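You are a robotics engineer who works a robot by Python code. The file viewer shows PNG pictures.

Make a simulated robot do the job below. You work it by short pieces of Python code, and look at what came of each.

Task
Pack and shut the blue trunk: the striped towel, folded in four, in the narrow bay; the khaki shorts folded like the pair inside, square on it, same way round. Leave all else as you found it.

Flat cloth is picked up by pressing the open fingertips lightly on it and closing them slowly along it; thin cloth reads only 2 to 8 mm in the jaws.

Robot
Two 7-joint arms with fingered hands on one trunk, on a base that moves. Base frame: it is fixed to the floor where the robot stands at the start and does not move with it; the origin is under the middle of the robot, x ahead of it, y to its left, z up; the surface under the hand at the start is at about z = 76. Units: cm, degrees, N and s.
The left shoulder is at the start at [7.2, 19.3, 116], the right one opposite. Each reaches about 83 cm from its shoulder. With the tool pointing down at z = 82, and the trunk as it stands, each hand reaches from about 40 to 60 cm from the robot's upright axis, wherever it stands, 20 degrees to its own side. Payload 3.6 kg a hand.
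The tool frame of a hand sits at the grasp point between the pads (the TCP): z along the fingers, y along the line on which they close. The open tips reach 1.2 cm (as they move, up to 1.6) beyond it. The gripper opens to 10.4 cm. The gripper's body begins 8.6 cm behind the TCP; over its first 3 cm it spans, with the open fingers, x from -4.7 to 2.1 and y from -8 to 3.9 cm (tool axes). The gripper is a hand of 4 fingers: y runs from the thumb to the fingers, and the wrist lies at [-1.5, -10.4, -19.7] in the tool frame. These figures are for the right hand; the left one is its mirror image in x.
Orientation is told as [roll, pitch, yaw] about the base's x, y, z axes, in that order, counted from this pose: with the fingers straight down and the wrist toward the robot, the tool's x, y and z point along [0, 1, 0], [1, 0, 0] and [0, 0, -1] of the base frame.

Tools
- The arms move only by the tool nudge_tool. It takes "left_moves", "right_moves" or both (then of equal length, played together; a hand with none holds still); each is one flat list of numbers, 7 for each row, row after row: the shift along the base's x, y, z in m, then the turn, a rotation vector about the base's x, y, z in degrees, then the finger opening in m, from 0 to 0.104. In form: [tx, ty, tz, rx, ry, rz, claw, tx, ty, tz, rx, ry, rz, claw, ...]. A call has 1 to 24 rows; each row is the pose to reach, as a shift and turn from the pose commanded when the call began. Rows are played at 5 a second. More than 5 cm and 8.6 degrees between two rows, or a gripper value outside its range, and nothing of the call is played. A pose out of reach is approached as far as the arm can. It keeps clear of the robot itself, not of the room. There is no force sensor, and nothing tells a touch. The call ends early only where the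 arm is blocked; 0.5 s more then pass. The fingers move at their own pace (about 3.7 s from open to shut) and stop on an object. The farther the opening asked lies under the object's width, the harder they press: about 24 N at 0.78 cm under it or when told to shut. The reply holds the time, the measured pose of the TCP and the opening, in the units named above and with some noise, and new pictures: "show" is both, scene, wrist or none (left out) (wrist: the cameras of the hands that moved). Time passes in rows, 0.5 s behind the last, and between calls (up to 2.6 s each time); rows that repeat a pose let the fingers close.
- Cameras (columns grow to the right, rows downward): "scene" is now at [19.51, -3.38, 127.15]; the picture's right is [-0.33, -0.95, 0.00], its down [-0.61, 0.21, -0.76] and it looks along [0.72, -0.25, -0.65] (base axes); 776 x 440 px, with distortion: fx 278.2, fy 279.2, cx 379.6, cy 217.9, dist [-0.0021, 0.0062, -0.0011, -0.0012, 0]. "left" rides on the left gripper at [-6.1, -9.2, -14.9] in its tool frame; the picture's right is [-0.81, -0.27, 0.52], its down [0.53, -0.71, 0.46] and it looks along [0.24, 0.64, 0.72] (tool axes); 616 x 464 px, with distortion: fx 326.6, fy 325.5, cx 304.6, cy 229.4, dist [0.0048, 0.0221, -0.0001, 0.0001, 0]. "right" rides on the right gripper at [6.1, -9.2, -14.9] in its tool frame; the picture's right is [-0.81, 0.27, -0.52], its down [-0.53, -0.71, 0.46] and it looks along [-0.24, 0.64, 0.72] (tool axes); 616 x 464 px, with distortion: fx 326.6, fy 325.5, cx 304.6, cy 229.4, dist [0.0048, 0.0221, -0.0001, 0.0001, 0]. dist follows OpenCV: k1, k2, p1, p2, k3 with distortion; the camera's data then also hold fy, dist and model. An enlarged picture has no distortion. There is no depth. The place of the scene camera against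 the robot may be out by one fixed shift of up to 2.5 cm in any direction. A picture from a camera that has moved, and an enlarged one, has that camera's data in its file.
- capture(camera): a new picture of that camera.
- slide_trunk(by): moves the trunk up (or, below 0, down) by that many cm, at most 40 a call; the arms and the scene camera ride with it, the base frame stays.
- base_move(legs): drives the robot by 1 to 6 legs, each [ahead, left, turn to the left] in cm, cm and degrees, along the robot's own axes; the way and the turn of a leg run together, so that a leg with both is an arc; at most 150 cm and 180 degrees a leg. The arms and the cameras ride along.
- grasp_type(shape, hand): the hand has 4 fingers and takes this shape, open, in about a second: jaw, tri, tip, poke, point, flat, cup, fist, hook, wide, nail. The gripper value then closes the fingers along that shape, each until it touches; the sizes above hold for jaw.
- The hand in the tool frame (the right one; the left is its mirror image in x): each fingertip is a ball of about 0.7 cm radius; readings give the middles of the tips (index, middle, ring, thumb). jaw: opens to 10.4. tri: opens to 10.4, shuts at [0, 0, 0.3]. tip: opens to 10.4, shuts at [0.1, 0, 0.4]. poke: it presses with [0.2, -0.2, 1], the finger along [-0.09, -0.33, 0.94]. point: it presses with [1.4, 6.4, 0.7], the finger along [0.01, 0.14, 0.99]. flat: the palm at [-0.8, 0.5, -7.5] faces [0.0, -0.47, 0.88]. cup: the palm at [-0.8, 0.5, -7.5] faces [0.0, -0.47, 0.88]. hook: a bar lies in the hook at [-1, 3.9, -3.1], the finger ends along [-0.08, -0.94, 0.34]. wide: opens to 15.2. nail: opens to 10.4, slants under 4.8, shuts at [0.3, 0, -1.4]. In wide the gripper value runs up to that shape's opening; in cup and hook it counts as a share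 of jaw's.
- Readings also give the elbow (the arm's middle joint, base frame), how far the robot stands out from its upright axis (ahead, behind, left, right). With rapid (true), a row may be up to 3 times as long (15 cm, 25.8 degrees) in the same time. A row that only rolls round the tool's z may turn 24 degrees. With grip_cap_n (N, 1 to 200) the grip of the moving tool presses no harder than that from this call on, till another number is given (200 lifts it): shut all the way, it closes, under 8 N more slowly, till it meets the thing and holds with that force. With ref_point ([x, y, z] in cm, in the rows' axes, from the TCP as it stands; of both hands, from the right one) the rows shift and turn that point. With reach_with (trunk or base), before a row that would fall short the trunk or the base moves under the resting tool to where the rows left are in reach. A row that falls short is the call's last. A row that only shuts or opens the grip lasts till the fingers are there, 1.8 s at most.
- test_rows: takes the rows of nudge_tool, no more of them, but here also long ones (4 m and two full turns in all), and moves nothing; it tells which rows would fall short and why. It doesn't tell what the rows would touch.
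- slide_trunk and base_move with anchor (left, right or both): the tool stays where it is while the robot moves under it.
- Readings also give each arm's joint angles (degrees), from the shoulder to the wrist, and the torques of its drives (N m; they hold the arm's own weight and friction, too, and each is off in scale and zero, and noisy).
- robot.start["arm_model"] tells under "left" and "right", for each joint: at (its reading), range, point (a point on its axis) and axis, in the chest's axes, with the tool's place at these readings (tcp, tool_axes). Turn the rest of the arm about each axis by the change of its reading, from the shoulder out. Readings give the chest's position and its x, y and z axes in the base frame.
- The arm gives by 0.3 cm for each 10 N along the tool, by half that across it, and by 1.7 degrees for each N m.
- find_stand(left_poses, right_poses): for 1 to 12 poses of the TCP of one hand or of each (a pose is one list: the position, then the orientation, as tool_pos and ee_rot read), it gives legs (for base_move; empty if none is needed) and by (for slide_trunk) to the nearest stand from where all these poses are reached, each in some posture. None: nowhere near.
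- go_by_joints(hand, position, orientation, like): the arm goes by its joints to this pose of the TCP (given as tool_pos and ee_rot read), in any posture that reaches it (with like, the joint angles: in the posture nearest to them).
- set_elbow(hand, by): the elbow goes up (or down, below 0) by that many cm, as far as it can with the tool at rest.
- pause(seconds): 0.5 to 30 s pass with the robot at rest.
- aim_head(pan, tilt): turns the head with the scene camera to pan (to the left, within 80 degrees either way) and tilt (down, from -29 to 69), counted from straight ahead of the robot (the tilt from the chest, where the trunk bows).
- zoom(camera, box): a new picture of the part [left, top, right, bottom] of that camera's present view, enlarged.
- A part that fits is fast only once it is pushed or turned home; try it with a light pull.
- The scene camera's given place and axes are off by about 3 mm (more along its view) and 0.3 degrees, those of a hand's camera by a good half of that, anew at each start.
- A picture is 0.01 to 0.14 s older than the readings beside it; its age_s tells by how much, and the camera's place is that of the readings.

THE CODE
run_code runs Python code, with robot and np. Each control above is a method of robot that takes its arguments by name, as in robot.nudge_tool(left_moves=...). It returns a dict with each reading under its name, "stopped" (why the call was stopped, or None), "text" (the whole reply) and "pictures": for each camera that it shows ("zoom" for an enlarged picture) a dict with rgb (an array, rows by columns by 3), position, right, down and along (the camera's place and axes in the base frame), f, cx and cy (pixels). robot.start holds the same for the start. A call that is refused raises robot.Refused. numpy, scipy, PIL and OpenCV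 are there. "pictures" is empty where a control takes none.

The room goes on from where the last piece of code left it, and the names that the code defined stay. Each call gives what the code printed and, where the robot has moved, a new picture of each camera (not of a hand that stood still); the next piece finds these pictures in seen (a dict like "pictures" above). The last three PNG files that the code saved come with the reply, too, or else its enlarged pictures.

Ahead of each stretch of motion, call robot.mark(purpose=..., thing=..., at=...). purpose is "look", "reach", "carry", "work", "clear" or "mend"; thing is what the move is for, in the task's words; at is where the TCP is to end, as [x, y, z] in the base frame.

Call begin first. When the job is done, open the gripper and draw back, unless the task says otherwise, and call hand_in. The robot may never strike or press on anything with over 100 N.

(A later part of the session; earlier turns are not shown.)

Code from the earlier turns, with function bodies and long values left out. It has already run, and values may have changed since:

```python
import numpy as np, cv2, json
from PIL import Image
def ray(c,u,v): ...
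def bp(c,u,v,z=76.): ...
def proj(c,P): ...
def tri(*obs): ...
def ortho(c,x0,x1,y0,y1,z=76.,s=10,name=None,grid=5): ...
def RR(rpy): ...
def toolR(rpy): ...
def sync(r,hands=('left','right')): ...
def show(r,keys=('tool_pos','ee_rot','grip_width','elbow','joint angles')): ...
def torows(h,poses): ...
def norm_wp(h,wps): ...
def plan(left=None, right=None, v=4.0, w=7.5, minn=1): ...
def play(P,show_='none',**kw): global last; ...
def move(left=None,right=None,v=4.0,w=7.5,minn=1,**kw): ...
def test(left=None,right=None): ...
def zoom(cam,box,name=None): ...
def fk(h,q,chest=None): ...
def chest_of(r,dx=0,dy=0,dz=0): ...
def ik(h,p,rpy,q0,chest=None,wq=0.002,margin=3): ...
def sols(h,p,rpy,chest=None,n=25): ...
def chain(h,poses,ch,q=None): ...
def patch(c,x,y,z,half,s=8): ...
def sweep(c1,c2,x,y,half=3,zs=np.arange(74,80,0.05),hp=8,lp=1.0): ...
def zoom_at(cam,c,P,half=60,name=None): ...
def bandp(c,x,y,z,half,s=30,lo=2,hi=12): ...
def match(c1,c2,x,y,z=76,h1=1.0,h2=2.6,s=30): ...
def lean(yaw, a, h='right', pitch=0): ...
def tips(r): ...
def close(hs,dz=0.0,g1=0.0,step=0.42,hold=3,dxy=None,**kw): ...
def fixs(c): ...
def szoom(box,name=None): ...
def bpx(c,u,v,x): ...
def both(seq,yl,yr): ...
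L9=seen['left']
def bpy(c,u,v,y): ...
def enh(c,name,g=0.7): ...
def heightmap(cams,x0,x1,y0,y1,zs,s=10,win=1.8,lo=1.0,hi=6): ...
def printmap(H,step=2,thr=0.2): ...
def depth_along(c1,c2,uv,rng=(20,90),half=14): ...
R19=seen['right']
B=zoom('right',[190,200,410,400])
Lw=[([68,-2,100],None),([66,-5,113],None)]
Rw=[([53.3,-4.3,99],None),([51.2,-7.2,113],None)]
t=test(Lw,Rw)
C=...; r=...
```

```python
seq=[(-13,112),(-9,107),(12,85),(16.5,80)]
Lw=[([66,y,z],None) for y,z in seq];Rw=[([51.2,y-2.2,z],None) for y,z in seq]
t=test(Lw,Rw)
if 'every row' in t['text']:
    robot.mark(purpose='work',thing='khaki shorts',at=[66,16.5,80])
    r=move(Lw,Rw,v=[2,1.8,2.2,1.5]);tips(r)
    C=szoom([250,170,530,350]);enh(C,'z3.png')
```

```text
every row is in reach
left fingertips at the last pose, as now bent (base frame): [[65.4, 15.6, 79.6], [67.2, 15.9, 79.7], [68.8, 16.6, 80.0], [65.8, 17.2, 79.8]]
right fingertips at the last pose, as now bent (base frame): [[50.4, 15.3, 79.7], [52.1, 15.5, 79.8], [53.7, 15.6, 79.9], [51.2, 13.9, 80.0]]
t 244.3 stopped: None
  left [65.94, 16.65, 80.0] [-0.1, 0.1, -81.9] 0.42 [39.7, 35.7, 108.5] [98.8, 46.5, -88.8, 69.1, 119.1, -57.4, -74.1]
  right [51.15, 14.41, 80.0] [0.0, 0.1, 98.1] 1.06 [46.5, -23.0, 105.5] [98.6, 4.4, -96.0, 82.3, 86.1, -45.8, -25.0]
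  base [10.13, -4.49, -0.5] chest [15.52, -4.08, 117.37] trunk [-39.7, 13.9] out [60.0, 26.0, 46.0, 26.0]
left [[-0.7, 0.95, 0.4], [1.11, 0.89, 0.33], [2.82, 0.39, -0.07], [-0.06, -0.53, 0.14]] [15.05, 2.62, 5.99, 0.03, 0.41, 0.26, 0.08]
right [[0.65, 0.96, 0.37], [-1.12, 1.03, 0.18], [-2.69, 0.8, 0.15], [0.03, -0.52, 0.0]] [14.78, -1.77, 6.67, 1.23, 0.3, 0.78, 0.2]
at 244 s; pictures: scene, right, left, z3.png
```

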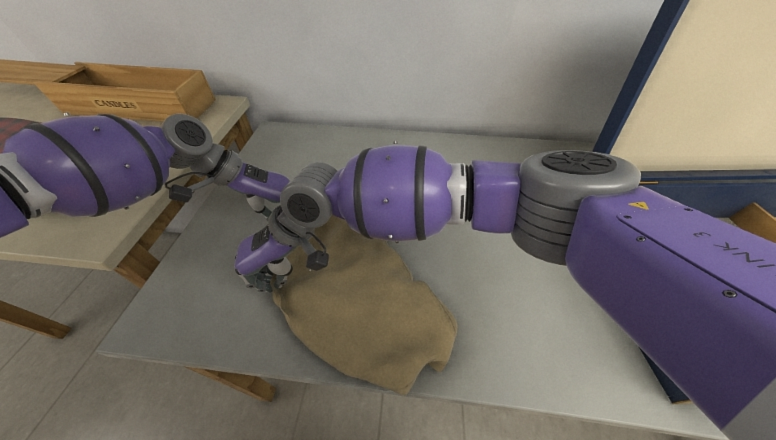

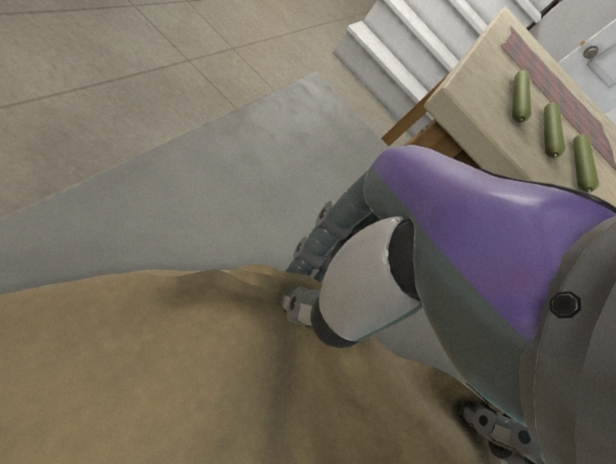

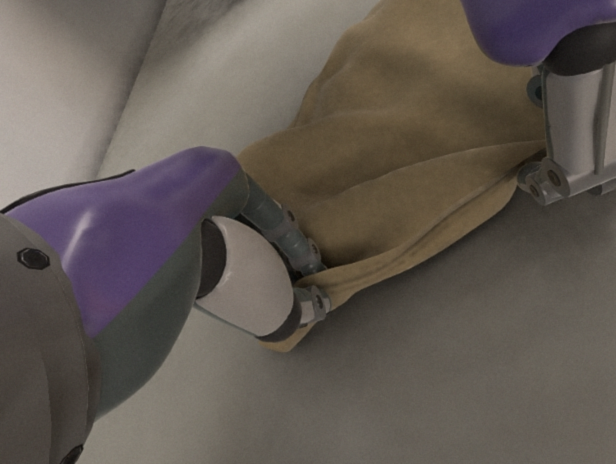

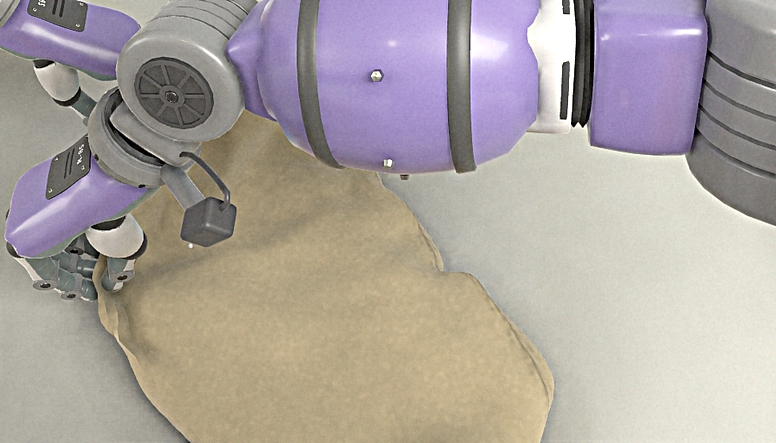

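```python
robot.mark(purpose='reach',thing='khaki shorts',at=[67,-2,78])
Rw=[([51.2,14.6,80.3],None,3.5),([51.2,14,86],None,4.5),([69,-12,90],[0,0,75],4.5)]
t=test(None,Rw)
r=move(None,Rw,v=[0.08,2,3.5])
L20=robot.capture(camera='left')['pictures']['left']
C=szoom([240,170,480,400]);enh(C,'z3.png')
```

```text
every row is in reach
right fingertips at the last pose, as now bent (base frame): [[68.7, -10.8, 89.7], [70.3, -11.2, 89.8], [71.8, -11.8, 89.9], [68.8, -12.4, 90.0]]
t 249.6 stopped: None
  left [65.95, 16.64, 80.01] [-0.1, 0.1, -81.8] 0.42 [39.8, 35.7, 108.8] [99.9, 46.6, -90.5, 69.3, 120.2, -56.8, -74.3]
  right [68.94, -11.95, 90.05] [0.2, -0.1, 74.9] 4.42 [43.9, -38.9, 110.9] [106.3, 34.7, -81.8, 75.8, 103.7, -59.1, -41.5]
  base [10.13, -4.49, -0.5] chest [15.56, -4.07, 117.28] trunk [-39.7, 13.9] out [64.0, 26.0, 46.0, 42.0]
at 250 s; pictures: scene, right, z3.png
```

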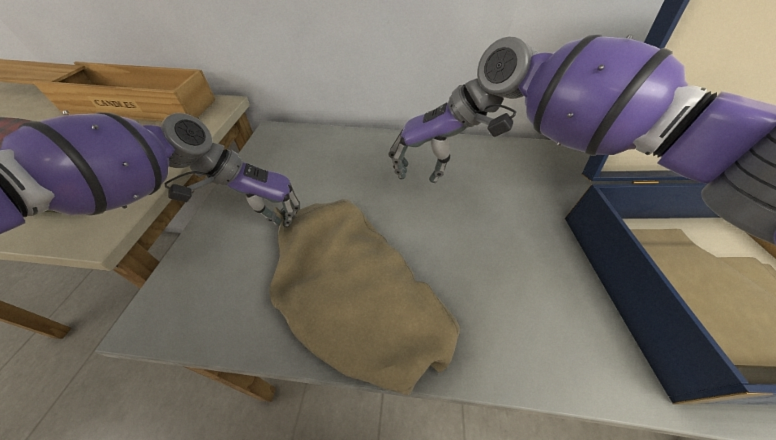

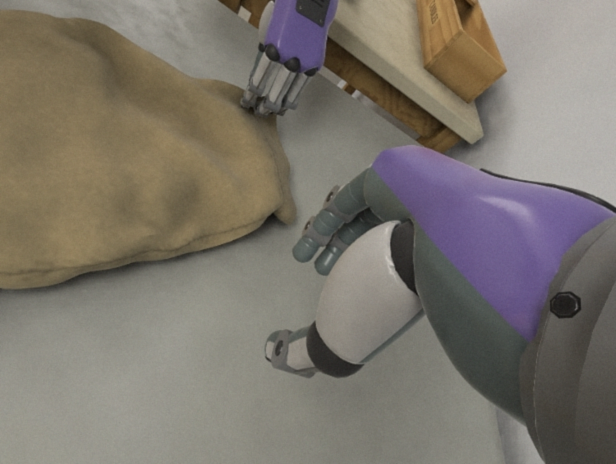

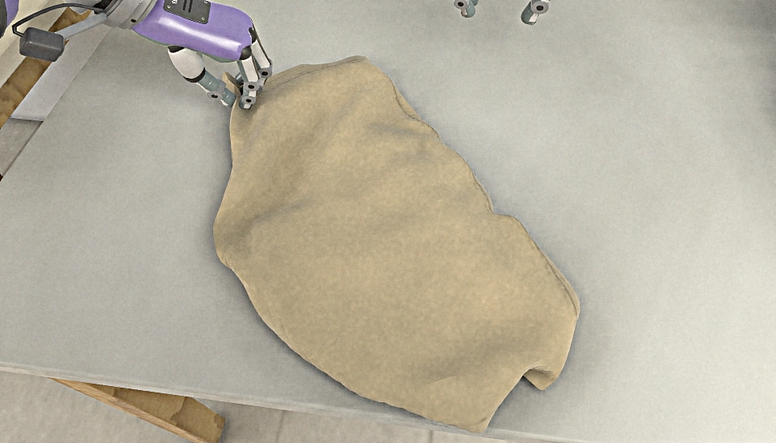

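```python
R20=seen['right'];S20=fixs(seen['scene'])
B=zoom('right',[170,75,330,260]);enh(B,'z1.png')
B2=zoom('right',[0,160,300,320]);enh(B2,'z2.png')
C2=szoom([270,185,390,255]);enh(C2,'z3.png')
printmap(heightmap([R20,C,B],36,78,-20,20,np.arange(75.5,86,0.2)),step=2,thr=0.1)
```

```text
20   18   16   14   12   10    8    6    4    2    0   -2   -4   -6   -8  -10  -12  -14  -16  -18
  78  3.4  9.6  5.4  7.2  7.0  8.2  4.0  3.8  6.0  3.8  3.4  5.8  9.0  0.0  0.2  3.2  5.2  5.2 -0.2  1.4
  76  1.6 10.0  0.0 -0.4 -0.2 -0.2  0.0  0.0  3.6  1.4  0.6  3.8  7.6    .  2.4 -0.4  6.6    .  7.2    .
  74  2.0 10.0 -0.4 -0.4  0.4  0.8  1.0  1.4  0.6  0.6  7.6  2.2  6.8 10.0    .  3.2    .  4.0  7.6    .
  72  2.6  3.0  4.0  1.6  2.0  3.0  4.2  2.2  3.2  3.0  5.6  5.6  6.8  9.2    .  3.6  9.4    .  0.2  1.4
  70  1.2  2.6  3.6  5.2  6.6  4.8  3.6  4.2  4.6  1.0  7.4  1.4  6.8  9.8    .    .    .  8.6    .    .
  68  5.4  6.8  5.0  5.2  3.8  4.0  5.8  9.8  0.4  3.8  7.8 -0.4  0.8  7.2  9.6    .  6.2    .    .    .
  66  0.2  0.4  6.8  5.2  1.4  3.2  3.2  8.0  3.4  4.2  7.6  1.2  3.0  6.6  9.0  6.0    .    .    .    .
  64  2.0  3.4  5.0  3.8  4.4  4.4  2.4  9.4  6.4  7.4  2.2  1.8  1.8  7.0  8.8  6.6  0.8  3.2    .  4.4
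  62  1.2  3.2 -0.2  3.6  3.4  8.0  2.2 10.0  5.6  7.2  2.4  2.4  2.4  4.4  9.8  1.8    .    .  4.4    .
  60  0.4  2.2  2.4  4.4  3.0  7.6  2.8  8.0  3.8  3.6  3.8  3.6  3.0  2.6  7.4  8.8  6.4 -0.2  0.8    .
  58  6.0 -0.4  0.8  2.2  4.2  4.8  2.4  7.2  3.2  3.2  3.6  3.8  9.0    .  2.4  1.8    .    .  4.6    .
  56  6.0  4.4  0.8  1.2  3.0  1.8  2.2  4.4  3.2 10.0    .  5.6  4.2    .  3.0  0.8    .  4.4    .    .
  54  3.2  2.6  2.8  5.4  1.0  2.6  3.0  3.6  3.2  3.4  3.6  4.0  4.2    .  3.6  2.6    .    .    .    .
  52  1.4  2.8  3.0  1.0  2.4  3.0  2.8  3.4  3.4  3.2    .  3.6    .  4.6    .    .    .    .    .    .
  50  1.8  3.2  3.6  3.6  3.4  3.6    .    .    .    .  3.8  4.2    .    .    .    .    .    .    .    .
  48    .  3.2  3.4    .  4.8  4.0  3.8    .  3.8    .    .    .    .    .    .    .    .    .    .    .
  46  1.0    . -0.2  3.2  2.8  4.8  6.2    .    .    .    .    .    .    .    .    .    .    .    .    .
  44    .    .  0.2    .  3.2    .    .    .    .    .    .    .    .    .    .    .    .    .    .    .
  42    .    .    .    .    .    .    .    .    .    .    .    .    .    .    .    .    .    .    .    .
  40    .    .    .    .    .    .    .    .    .    .    .    .    .    .    .    .    .    .    .    .
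  38    .    .    .    .    .    .    .    .    .    .    .    .    .    .    .    .    .    .    .    .
at 250 s; pictures: z1.png, z2.png, z3.png
```

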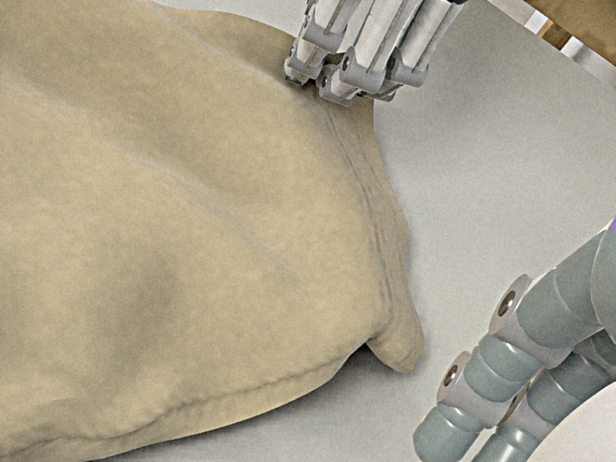

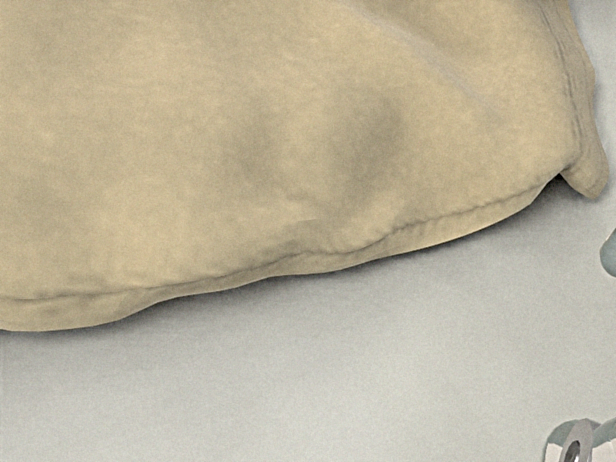

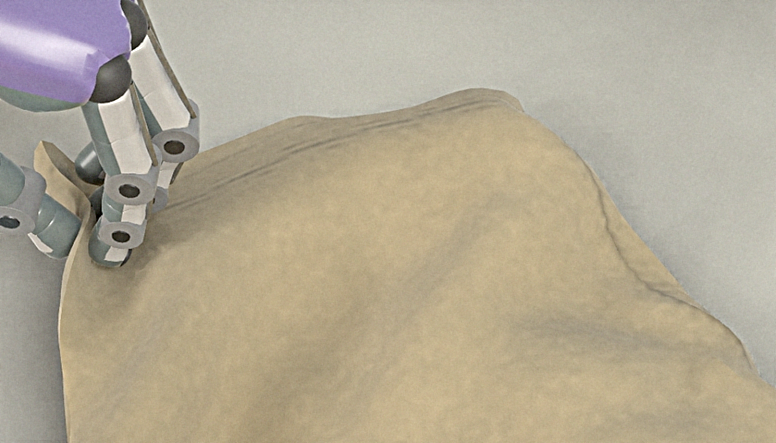

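```python
print('band tip',tri((B,410,372),(C2,524,112)))
print('stitch end',tri((B,385,322),(C2,497,100)))
print('seam pt',tri((B,165,412),(C2,650,290)),tri((B,315,362),(C2,587,170)))
a=ortho(B,58,80,-6,20,z=77,s=24,grid=2);b=ortho(C2,58,80,-6,20,z=77,s=24,grid=2)
a2=ortho(B,58,80,-6,20,z=79,s=24,grid=2);b2=ortho(C2,58,80,-6,20,z=79,s=24,grid=2)
Image.fromarray(np.vstack([np.hstack([a,b]),np.hstack([a2,b2])])).save('o1.png')
```

```text
band tip (array([74.19,  2.22, 76.89]), [0.2, 0.2])
stitch end (array([71.87,  2.67, 79.47]), [0.2, 0.2])
seam pt (array([64.63, -3.19, 77.25]), [0.58, 0.58]) (array([69.03, -0.57, 79.14]), [0.01, 0.01])
at 250 s; pictures: o1.png
```

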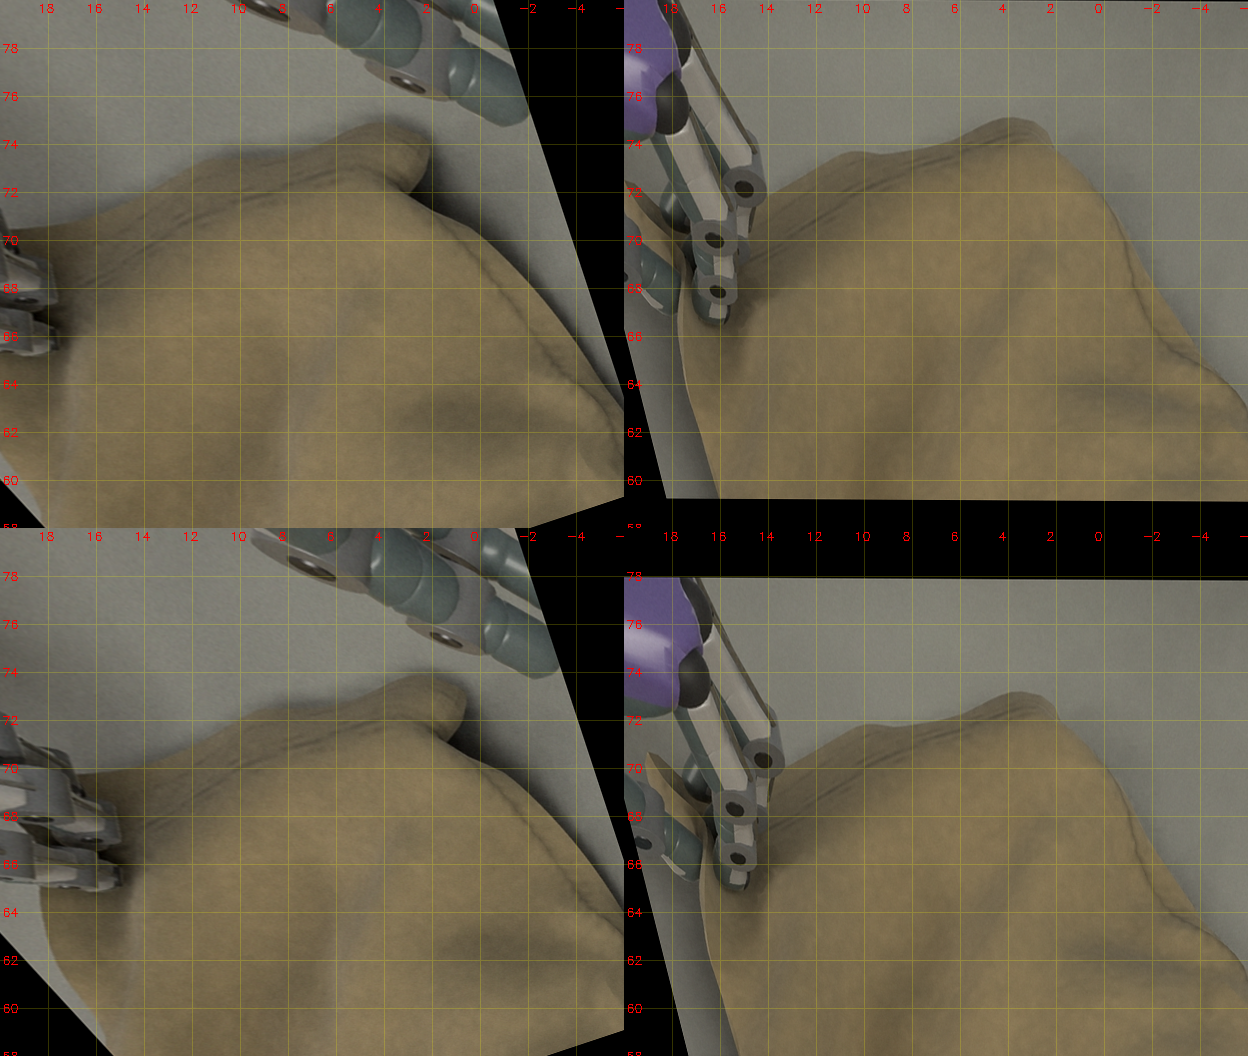

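```python
Rr=lean(90,11)
Rw=[([71.4,2.9,84],Rr,5.4),([71.4,2.9,78.1],Rr,5.4)]
t=test(None,Rw)
if 'every row' in t['text']:
    r=move(None,Rw,v=[3,1.1]);tips(r)
    B=zoom('right',[190,170,420,400]);enh(B,'z1.png')
```

```text
every row is in reach
right fingertips at the last pose, as now bent (base frame): [[70.9, 5.9, 77.6], [72.5, 6.0, 77.9], [74.0, 6.0, 78.6], [71.4, -0.1, 77.8]]
t 252.3 stopped: None
  left [65.95, 16.66, 80.01] [-0.1, 0.1, -81.8] 0.42 [39.8, 35.7, 108.8] [99.8, 46.6, -90.5, 69.2, 120.2, -56.8, -74.4]
  right [71.37, 3.02, 78.09] [-10.9, -0.2, 89.9] 5.24 [46.3, -23.8, 104.8] [96.1, 5.9, -83.6, 46.8, 99.3, -48.1, -65.9]
  base [10.13, -4.49, -0.5] chest [15.54, -4.05, 117.35] trunk [-39.7, 13.9] out [65.0, 26.0, 46.0, 27.0]
left [[-0.7, 0.95, 0.4], [1.11, 0.89, 0.33], [2.82, 0.39, -0.07], [-0.06, -0.53, 0.14]] [15.09, 2.11, 6.11, 0.05, 0.55, 0.09, 0.0]
right [[0.65, 3.42, 0.43], [-1.1, 3.36, 0.43], [-2.64, 3.47, -0.02], [-0.01, -3.48, 0.26]] [17.16, -1.55, 4.73, 1.14, 0.47, 0.51, 0.16]
at 252 s; pictures: scene, right, z1.png
```

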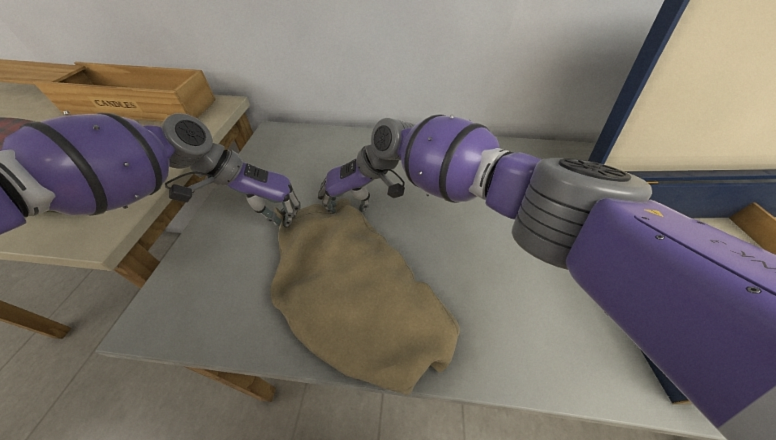

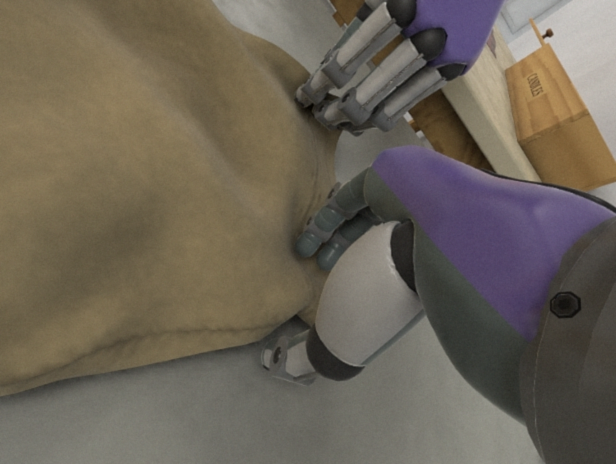

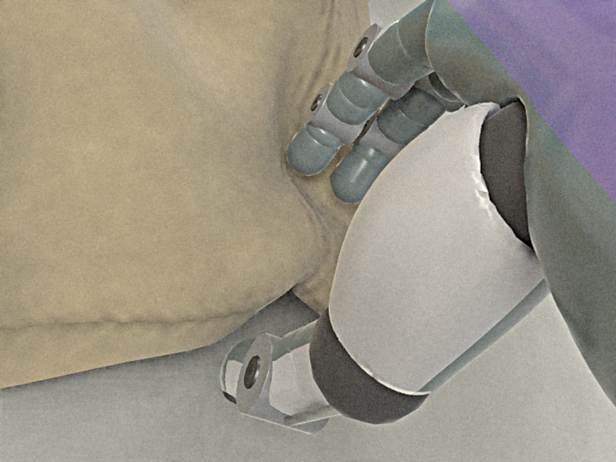

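```python
r=close(['right'],dz=-0.5,hold=4,grip_cap_n=10)
robot.mark(purpose='work',thing='khaki shorts',at=[70,4,93])
r=move([([66,19,80.5],None)],[([70.5,4,92],Rr)],v=1.6);tips(r)
C=szoom([240,150,480,400]);enh(C,'z3.png')
```

```text
t 256.0 stopped: None
  left [65.95, 16.64, 80.02] [0.0, 0.0, -81.8] 0.42 [39.9, 35.7, 108.8] [99.8, 46.5, -90.5, 69.1, 120.2, -56.8, -74.4]
  right [71.33, 3.07, 77.69] [-11.0, -0.2, 90.0] 1.18 [46.2, -23.6, 104.6] [95.7, 5.6, -83.5, 46.0, 99.3, -47.9, -66.5]
  base [10.13, -4.49, -0.5] chest [15.52, -4.06, 117.35] trunk [-39.7, 13.9] out [65.0, 26.0, 46.0, 26.0]
left [[-0.7, 0.95, 0.4], [1.04, 0.96, 0.4], [2.82, 0.39, -0.07], [-0.06, -0.53, 0.14]] [14.75, 2.54, 6.25, -0.33, 0.33, 0.03, -0.03]
right [[0.58, 1.06, 0.23], [-1.04, 1.14, 0.3], [-2.66, 0.73, 0.0], [0.14, -0.49, -0.04]] [17.13, 0.45, 4.1, 0.23, 0.2, 0.25, 0.1]
t 258.6 stopped: None
  left [65.93, 19.15, 80.53] [-0.1, 0.1, -81.8] 0.42 [39.2, 36.5, 109.0] [99.5, 48.4, -89.0, 67.4, 121.1, -59.6, -77.4]
  right [70.47, 4.08, 92.0] [-11.0, -0.1, 89.9] 0.0 [48.0, -27.2, 112.19] [110.2, 12.0, -84.6, 64.3, 99.2, -55.2, -47.8]
  base [10.13, -4.49, -0.5] chest [15.53, -4.06, 117.34] trunk [-39.7, 13.9] out [64.0, 26.0, 48.0, 30.0]
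left [[-0.7, 0.95, 0.4], [1.12, 0.82, 0.27], [2.82, 0.39, -0.07], [-0.06, -0.53, 0.14]] [15.14, 2.82, 6.14, -0.18, 0.43, 0.14, -0.06]
right [[0.58, 0.91, 0.39], [-1.11, 0.66, 0.4], [-2.7, 0.3, -0.09], [0.0, -0.7, 0.29]] [17.83, -0.95, 6.86, 0.05, 0.54, 0.47, 0.15]
at 259 s; pictures: scene, right, left, z3.png
```

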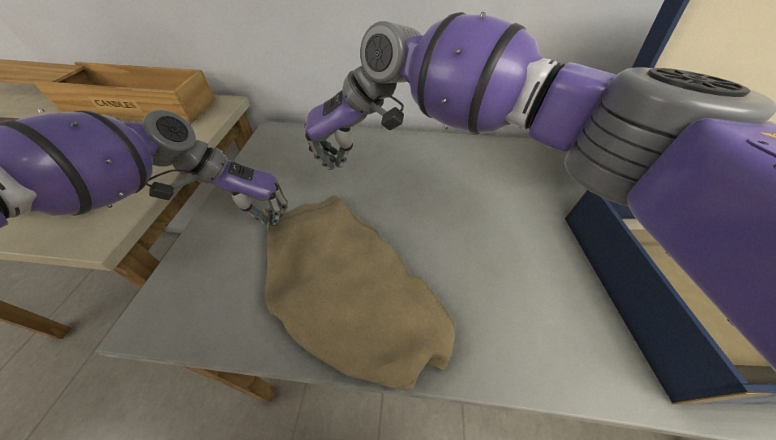

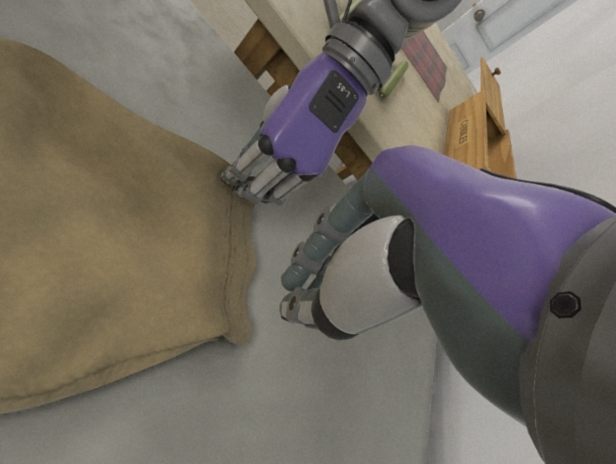

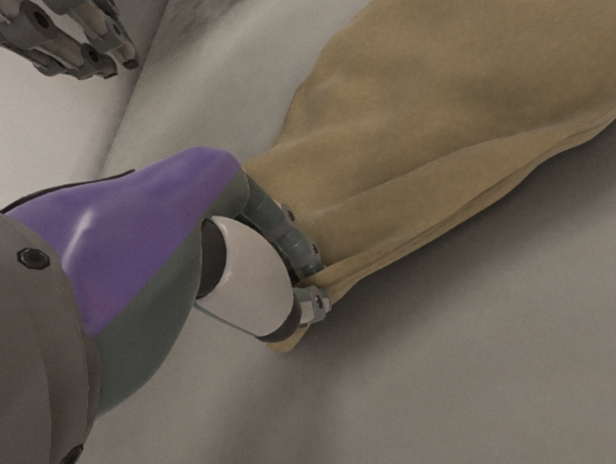

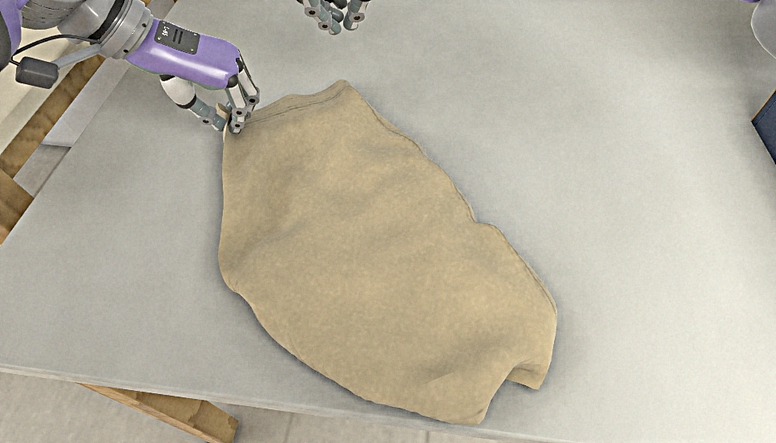

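```python
B=zoom('right',[170,150,330,370]);enh(B,'z1.png')
C2=szoom([255,180,375,250]);enh(C2,'z3.png')
a=ortho(B,58,80,-4,22,z=77,s=24,grid=2);b=ortho(C2,58,80,-4,22,z=77,s=24,grid=2)
a2=ortho(B,58,80,-4,22,z=79,s=24,grid=2);b2=ortho(C2,58,80,-4,22,z=79,s=24,grid=2)
Image.fromarray(np.vstack([np.hstack([a,b]),np.hstack([a2,b2])])).save('o1.png')
```

```text
at 259 s; pictures: z1.png, z3.png, o1.png
```

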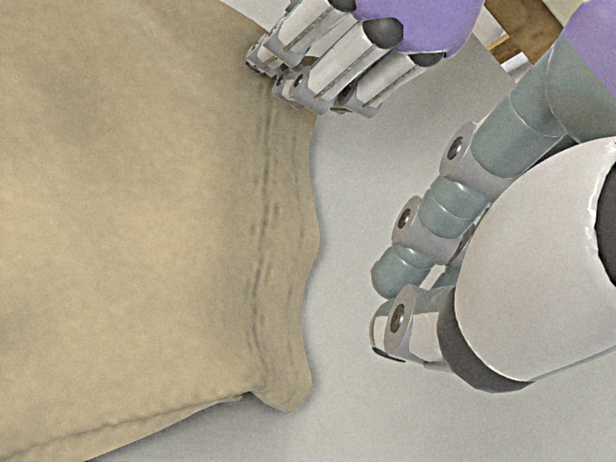

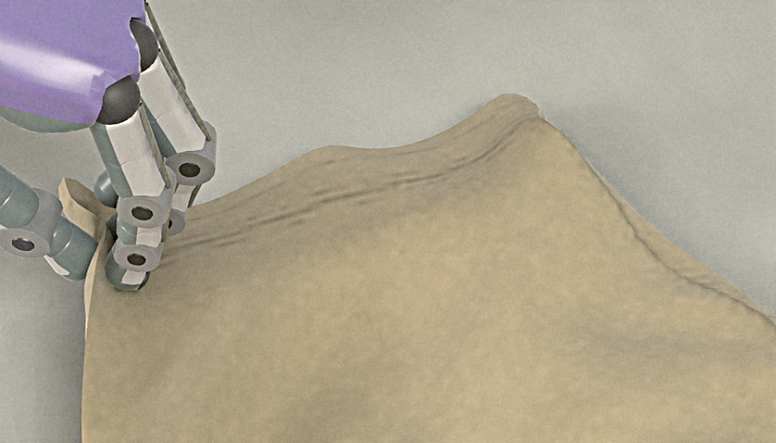

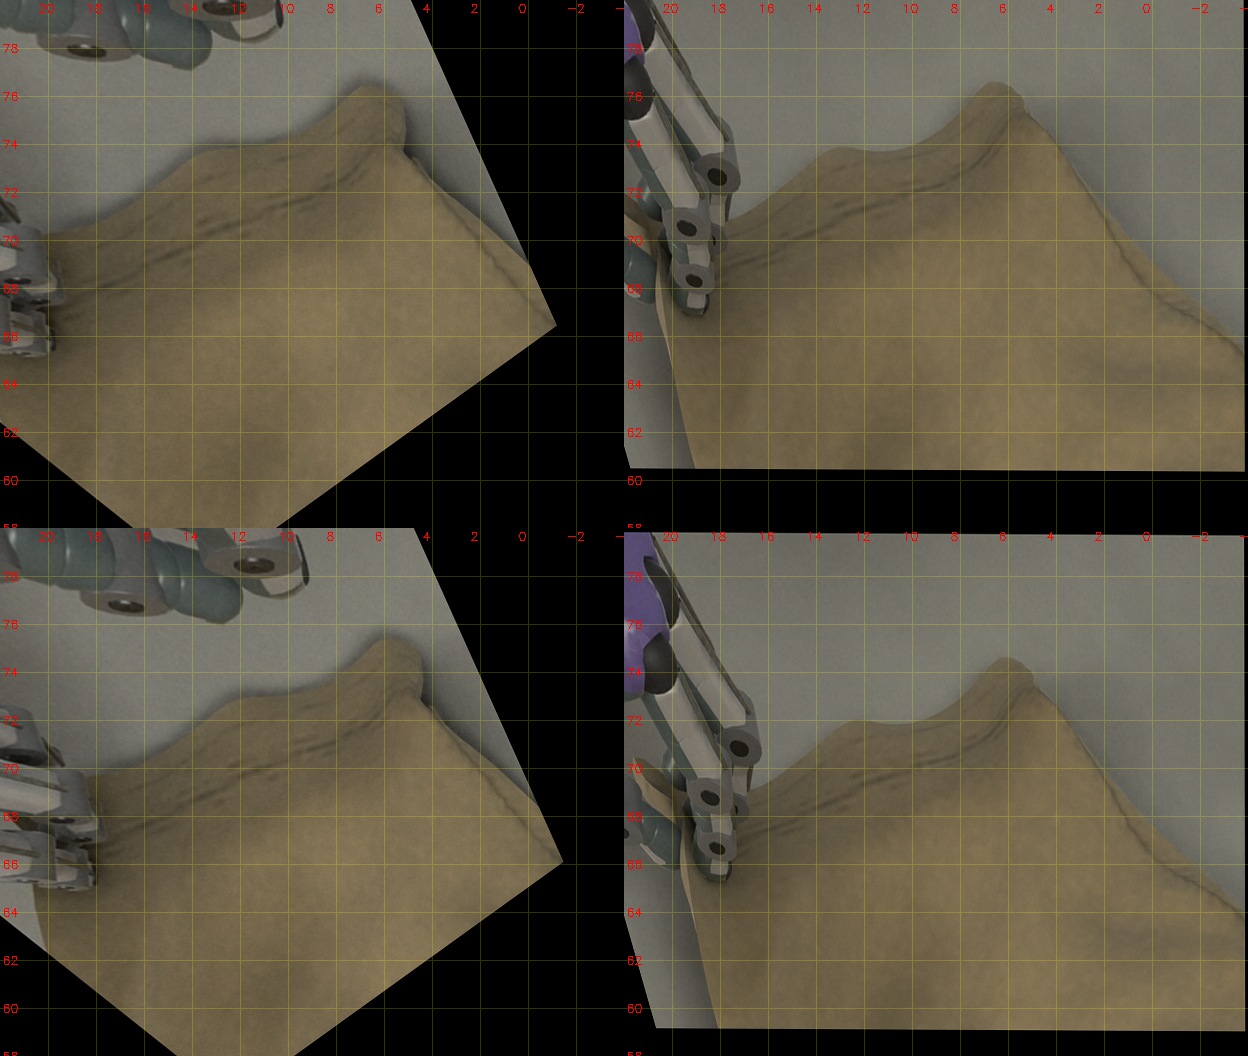

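```python
Image.fromarray(cv2.resize(R19['rgb'][80:320,0:160],None,fx=3,fy=3,interpolation=cv2.INTER_CUBIC)).save('z1.png')
Image.fromarray(cv2.resize(L9['rgb'][180:360,500:616],None,fx=4,fy=4,interpolation=cv2.INTER_CUBIC)).save('z2.png')
print('R19 (base x 10.1,y -4.5), left leg')
for uv in [(92,215),(55,187),(35,155),(30,140),(2,100)]:
    print(uv,[(bpy(R19,*uv,y)-[10.1,-4.5,0]).round(1) for y in (0.5,4.5,8.5)])
print('L9 (base 8.95,12), right leg')
for uv in [(547,258),(583,240),(604,222),(606,210)]:
    print(uv,[(bpy(L9,*uv,y)-[8.95,12,0]).round(1) for y in (7,3,-1)])
```

```text
R19 (base x 10.1,y -4.5), left leg
(92, 215) [array([21.3,  5. , 69.6]), array([18. ,  9. , 60.3]), array([14.7, 13. , 51.1])]
(55, 187) [array([17.3,  5. , 69.9]), array([12.9,  9. , 60.7]), array([ 8.5, 13. , 51.5])]
(35, 155) [array([15.5,  5. , 72.9]), array([10.6,  9. , 64.5]), array([ 5.8, 13. , 56.1])]
(30, 140) [array([15.2,  5. , 74.6]), array([10.3,  9. , 66.7]), array([ 5.3, 13. , 58.8])]
(2, 100) [array([13.3,  5. , 77.1]), array([ 7.8,  9. , 70. ]), array([ 2.3, 13. , 62.8])]
L9 (base 8.95,12), right leg
(547, 258) [array([21.1, -5. , 75.2]), array([17.9, -9. , 63.1]), array([ 14.7, -13. ,  51. ])]
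(583, 240) [array([16.8, -5. , 75.3]), array([12.5, -9. , 63.2]), array([  8.2, -13. ,  51.1])]
(604, 222) [array([14.7, -5. , 77.6]), array([ 9.9, -9. , 66.1]), array([  5.1, -13. ,  54.7])]
(606, 210) [array([14.9, -5. , 80.7]), array([10.1, -9. , 69.9]), array([  5.4, -13. ,  59.2])]
at 259 s; pictures: z1.png, z2.png
```

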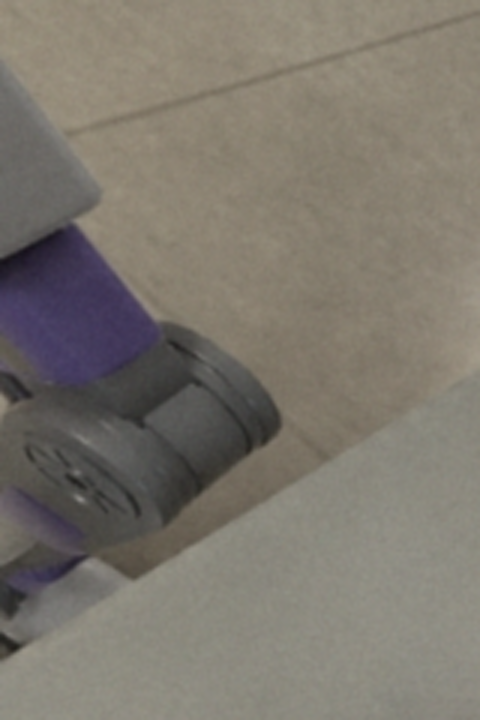

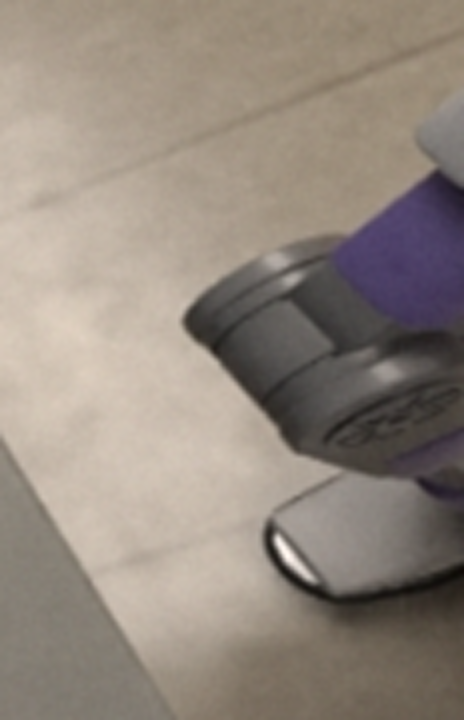

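```python
robot.mark(purpose='mend',thing='khaki shorts',at=[72.8,5.8,77.6])
P=plan([([66,19.5,80.8],None,4),([66,20,86],None,4.5),([64,30,94],[0,0,-65],5)],[([69,3.5,91],None,5.4),([68.5,3.2,90],None,5.4),([67.5,2.8,86],lean(95,6),5.4)],v=[0.3,1.8,3.5])
for p in P['right']: p[2]=5.4
for p in P['left'][:6]: p[2]=4
r=play(P);show(r)
last=robot.base_move(legs=[[5.5,3,0]]); sync(last); show(last)
B=zoom('right',[150,170,400,400]);enh(B,'z1.png')
C2=szoom([270,195,400,275])
a=ortho(B,60,82,-4,22,z=78,s=24,grid=2);b=ortho(C2,60,82,-4,22,z=78,s=24,grid=2)
Image.fromarray(np.hstack([a,b])).save('o1.png')
```

```text
t 262.4 stopped: None
  left [63.91, 30.16, 94.02] [0.1, 0.0, -64.9] 4.93 [32.0, 42.9, 115.3] [114.3, 67.8, -88.8, 78.5, 120.9, -66.6, -61.4]
  right [67.48, 2.95, 86.04] [-6.0, 0.0, 95.2] 5.29 [47.3, -27.7, 108.8] [104.3, 13.0, -85.1, 63.5, 102.9, -56.7, -56.0]
  base [10.13, -4.49, -0.5] chest [15.55, -4.05, 117.23] trunk [-39.7, 13.9] out [63.0, 26.0, 56.0, 30.0]
t 264.0 stopped: None
  left [69.42, 33.1, 94.0] [0.1, 0.0, -64.8] 4.96 [37.5, 45.8, 115.3] [114.3, 67.7, -88.7, 78.4, 120.9, -66.6, -61.5]
  right [72.96, 5.89, 86.05] [-6.0, -0.1, 95.2] 5.29 [52.9, -24.8, 108.8] [104.3, 13.0, -85.1, 63.5, 102.9, -56.7, -55.9]
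  base [15.78, -1.1, -0.1] chest [21.04, -1.16, 117.23] trunk [-39.6, 14.0] out [63.0, 26.0, 56.0, 30.0]
at 264 s; pictures: scene, right, left, z1.png, o1.png
```

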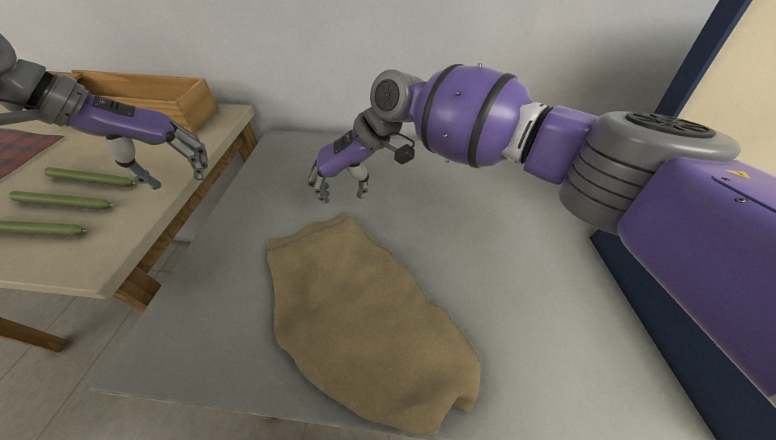

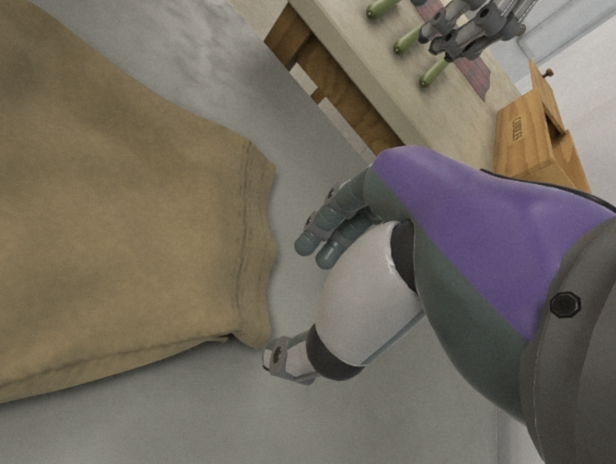

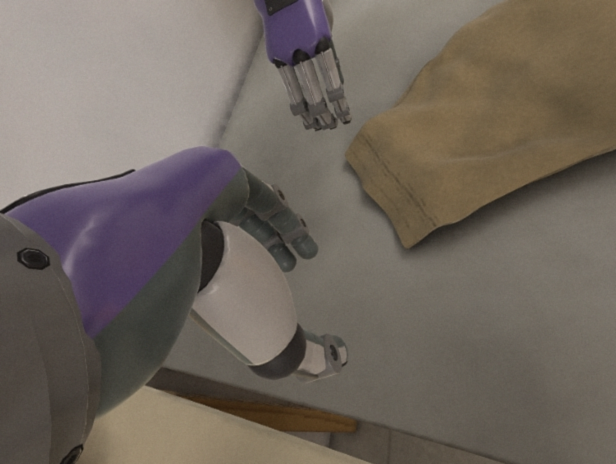

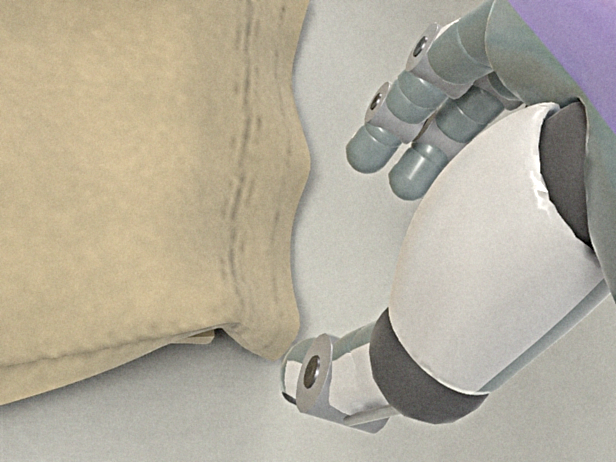

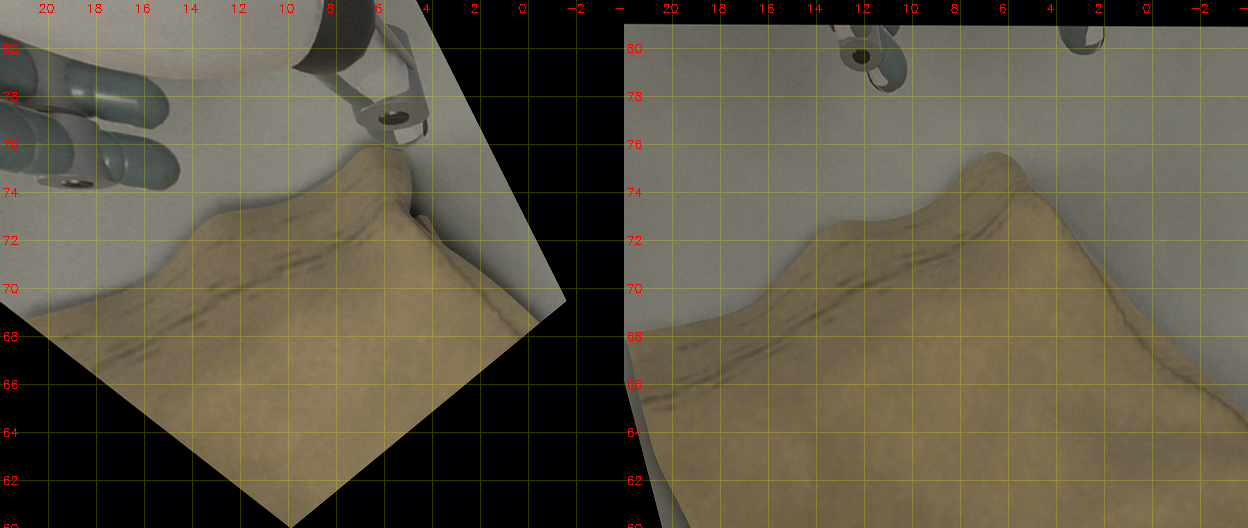

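```python
R22=seen['right'];L22=seen['left']
B=zoom('right',[185,305,288,382]);enh(B,'z1.png',g=0.55)
A=zoom('left',[320,110,480,260]);enh(A,'z2.png',g=0.55)
```

```text
at 264 s; pictures: z1.png, z2.png
```

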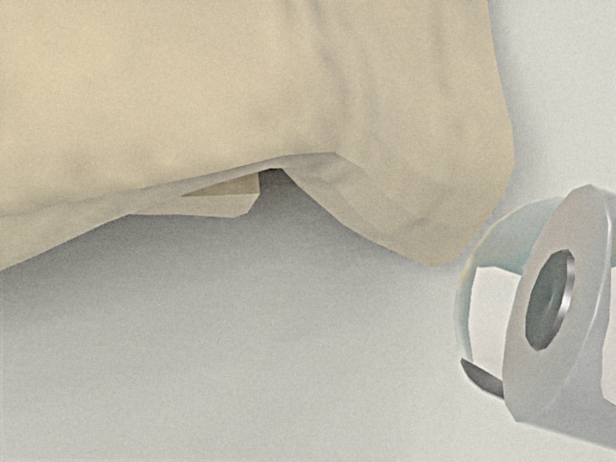

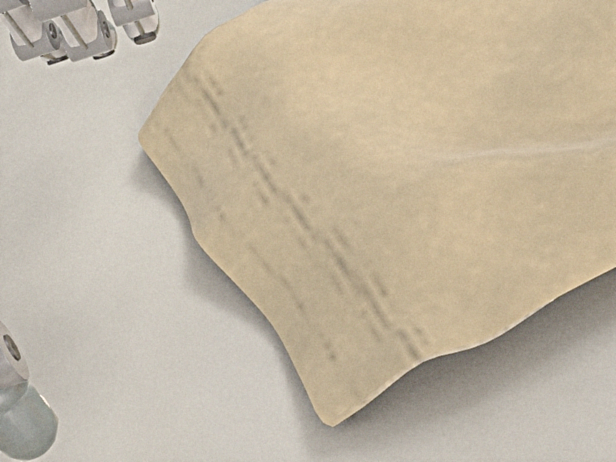

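```python
Rr=lean(98,6)
r=move(None,[([74,6.3,81],Rr,5.2),([74,6.3,77.85],Rr,5.2)],v=[1.8,0.9])
r=close(['right'],hold=4,grip_cap_n=10)
r=move(None,[([73.3,8.5,83],None),([71.5,13.5,90],None)],v=1.3);tips(r)
L23=robot.capture(camera='left')['pictures']['left']
B=zoom('right',[60,150,400,464]);enh(B,'z1.png',g=0.6)
```

```text
t 265.8 stopped: None
  left [69.47, 33.12, 93.97] [0.1, 0.0, -64.8] 4.96 [37.6, 45.8, 115.2] [114.3, 67.7, -88.7, 78.4, 120.9, -66.6, -61.5]
  right [74.01, 6.31, 77.85] [-6.2, -0.1, 98.0] 5.21 [51.8, -20.2, 104.5] [95.8, 4.7, -82.2, 45.0, 103.4, -56.5, -73.1]
  base [15.8, -1.09, -0.1] chest [21.09, -1.14, 117.23] trunk [-39.6, 14.0] out [64.0, 26.0, 56.0, 26.0]
t 270.1 stopped: None
  left [69.47, 33.11, 93.97] [0.1, 0.0, -64.8] 4.96 [37.6, 45.8, 115.2] [114.3, 67.7, -88.7, 78.4, 120.9, -66.6, -61.5]
  right [74.01, 6.29, 77.85] [-6.2, -0.1, 98.0] 1.26 [51.8, -20.3, 104.5] [95.8, 4.8, -82.2, 45.1, 103.4, -56.5, -73.0]
  base [15.8, -1.09, -0.1] chest [21.08, -1.14, 117.23] trunk [-39.6, 14.0] out [64.0, 26.0, 56.0, 26.0]
left [[-0.65, 2.99, 0.38], [1.11, 3.18, 0.33], [2.81, 3.19, -0.02], [-0.02, -3.3, 0.26]] [12.13, 0.45, 6.93, -0.09, 0.55, 0.3, 0.0]
right [[0.51, 1.02, 0.24], [-1.1, 1.18, 0.24], [-2.82, 0.86, 0.17], [0.16, -0.55, 0.0]] [16.9, -1.16, 4.7, 1.19, 0.59, 0.29, 0.16]
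t 273.0 stopped: None
  left [69.47, 33.12, 93.96] [0.1, 0.0, -64.8] 4.96 [37.6, 45.8, 115.3] [114.1, 67.7, -88.8, 78.3, 120.9, -66.5, -61.6]
  right [71.56, 13.53, 89.99] [-5.8, 0.0, 98.0] 1.26 [53.6, -18.8, 111.1] [108.3, 2.0, -84.8, 57.4, 103.1, -59.1, -52.3]
  base [15.8, -1.09, -0.1] chest [21.07, -1.14, 117.3] trunk [-39.6, 14.0] out [62.0, 26.0, 56.0, 26.0]
left [[-0.65, 2.99, 0.38], [1.11, 3.18, 0.33], [2.81, 3.19, -0.02], [-0.02, -3.3, 0.26]] [12.1, 0.49, 6.96, -0.26, 0.55, 0.3, -0.01]
right [[0.57, 0.98, 0.35], [-1.14, 1.09, 0.22], [-2.82, 0.86, 0.17], [0.16, -0.55, 0.0]] [17.96, -0.09, 6.35, 0.36, 0.58, 0.5, 0.2]
at 273 s; pictures: scene, right, z1.png
```

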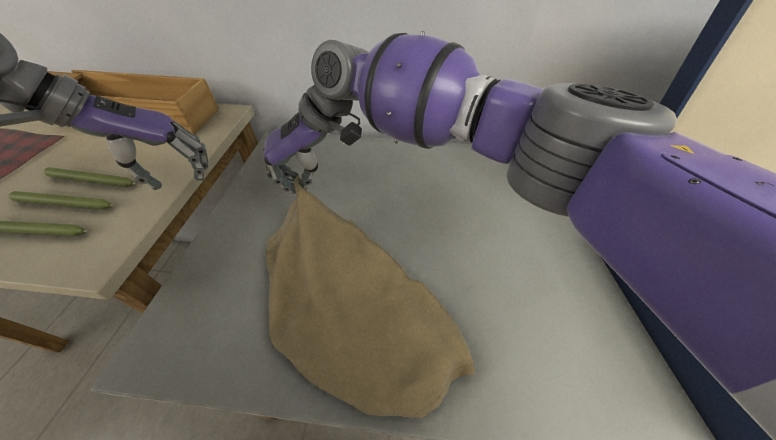

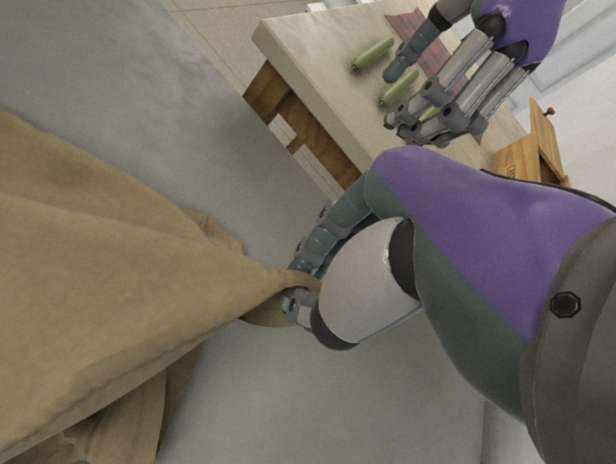

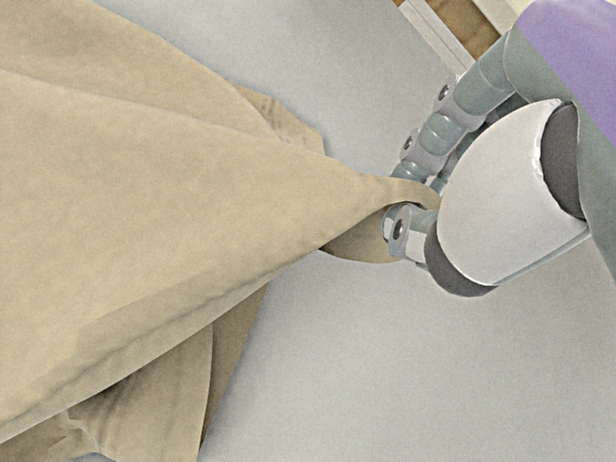

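```python
R23=seen['right']
a=ortho(R23,56,82,-4,26,z=76.6,s=24,grid=2); b=ortho(L23,56,82,-4,26,z=76.6,s=24,grid=2)
Image.fromarray(np.clip(np.hstack([a,b])*1.4,0,255).astype(np.uint8)).save('o1.png')
A=zoom('left',[300,60,520,270]);enh(A,'z2.png',g=0.6)
```

```text
at 273 s; pictures: o1.png, z2.png
```

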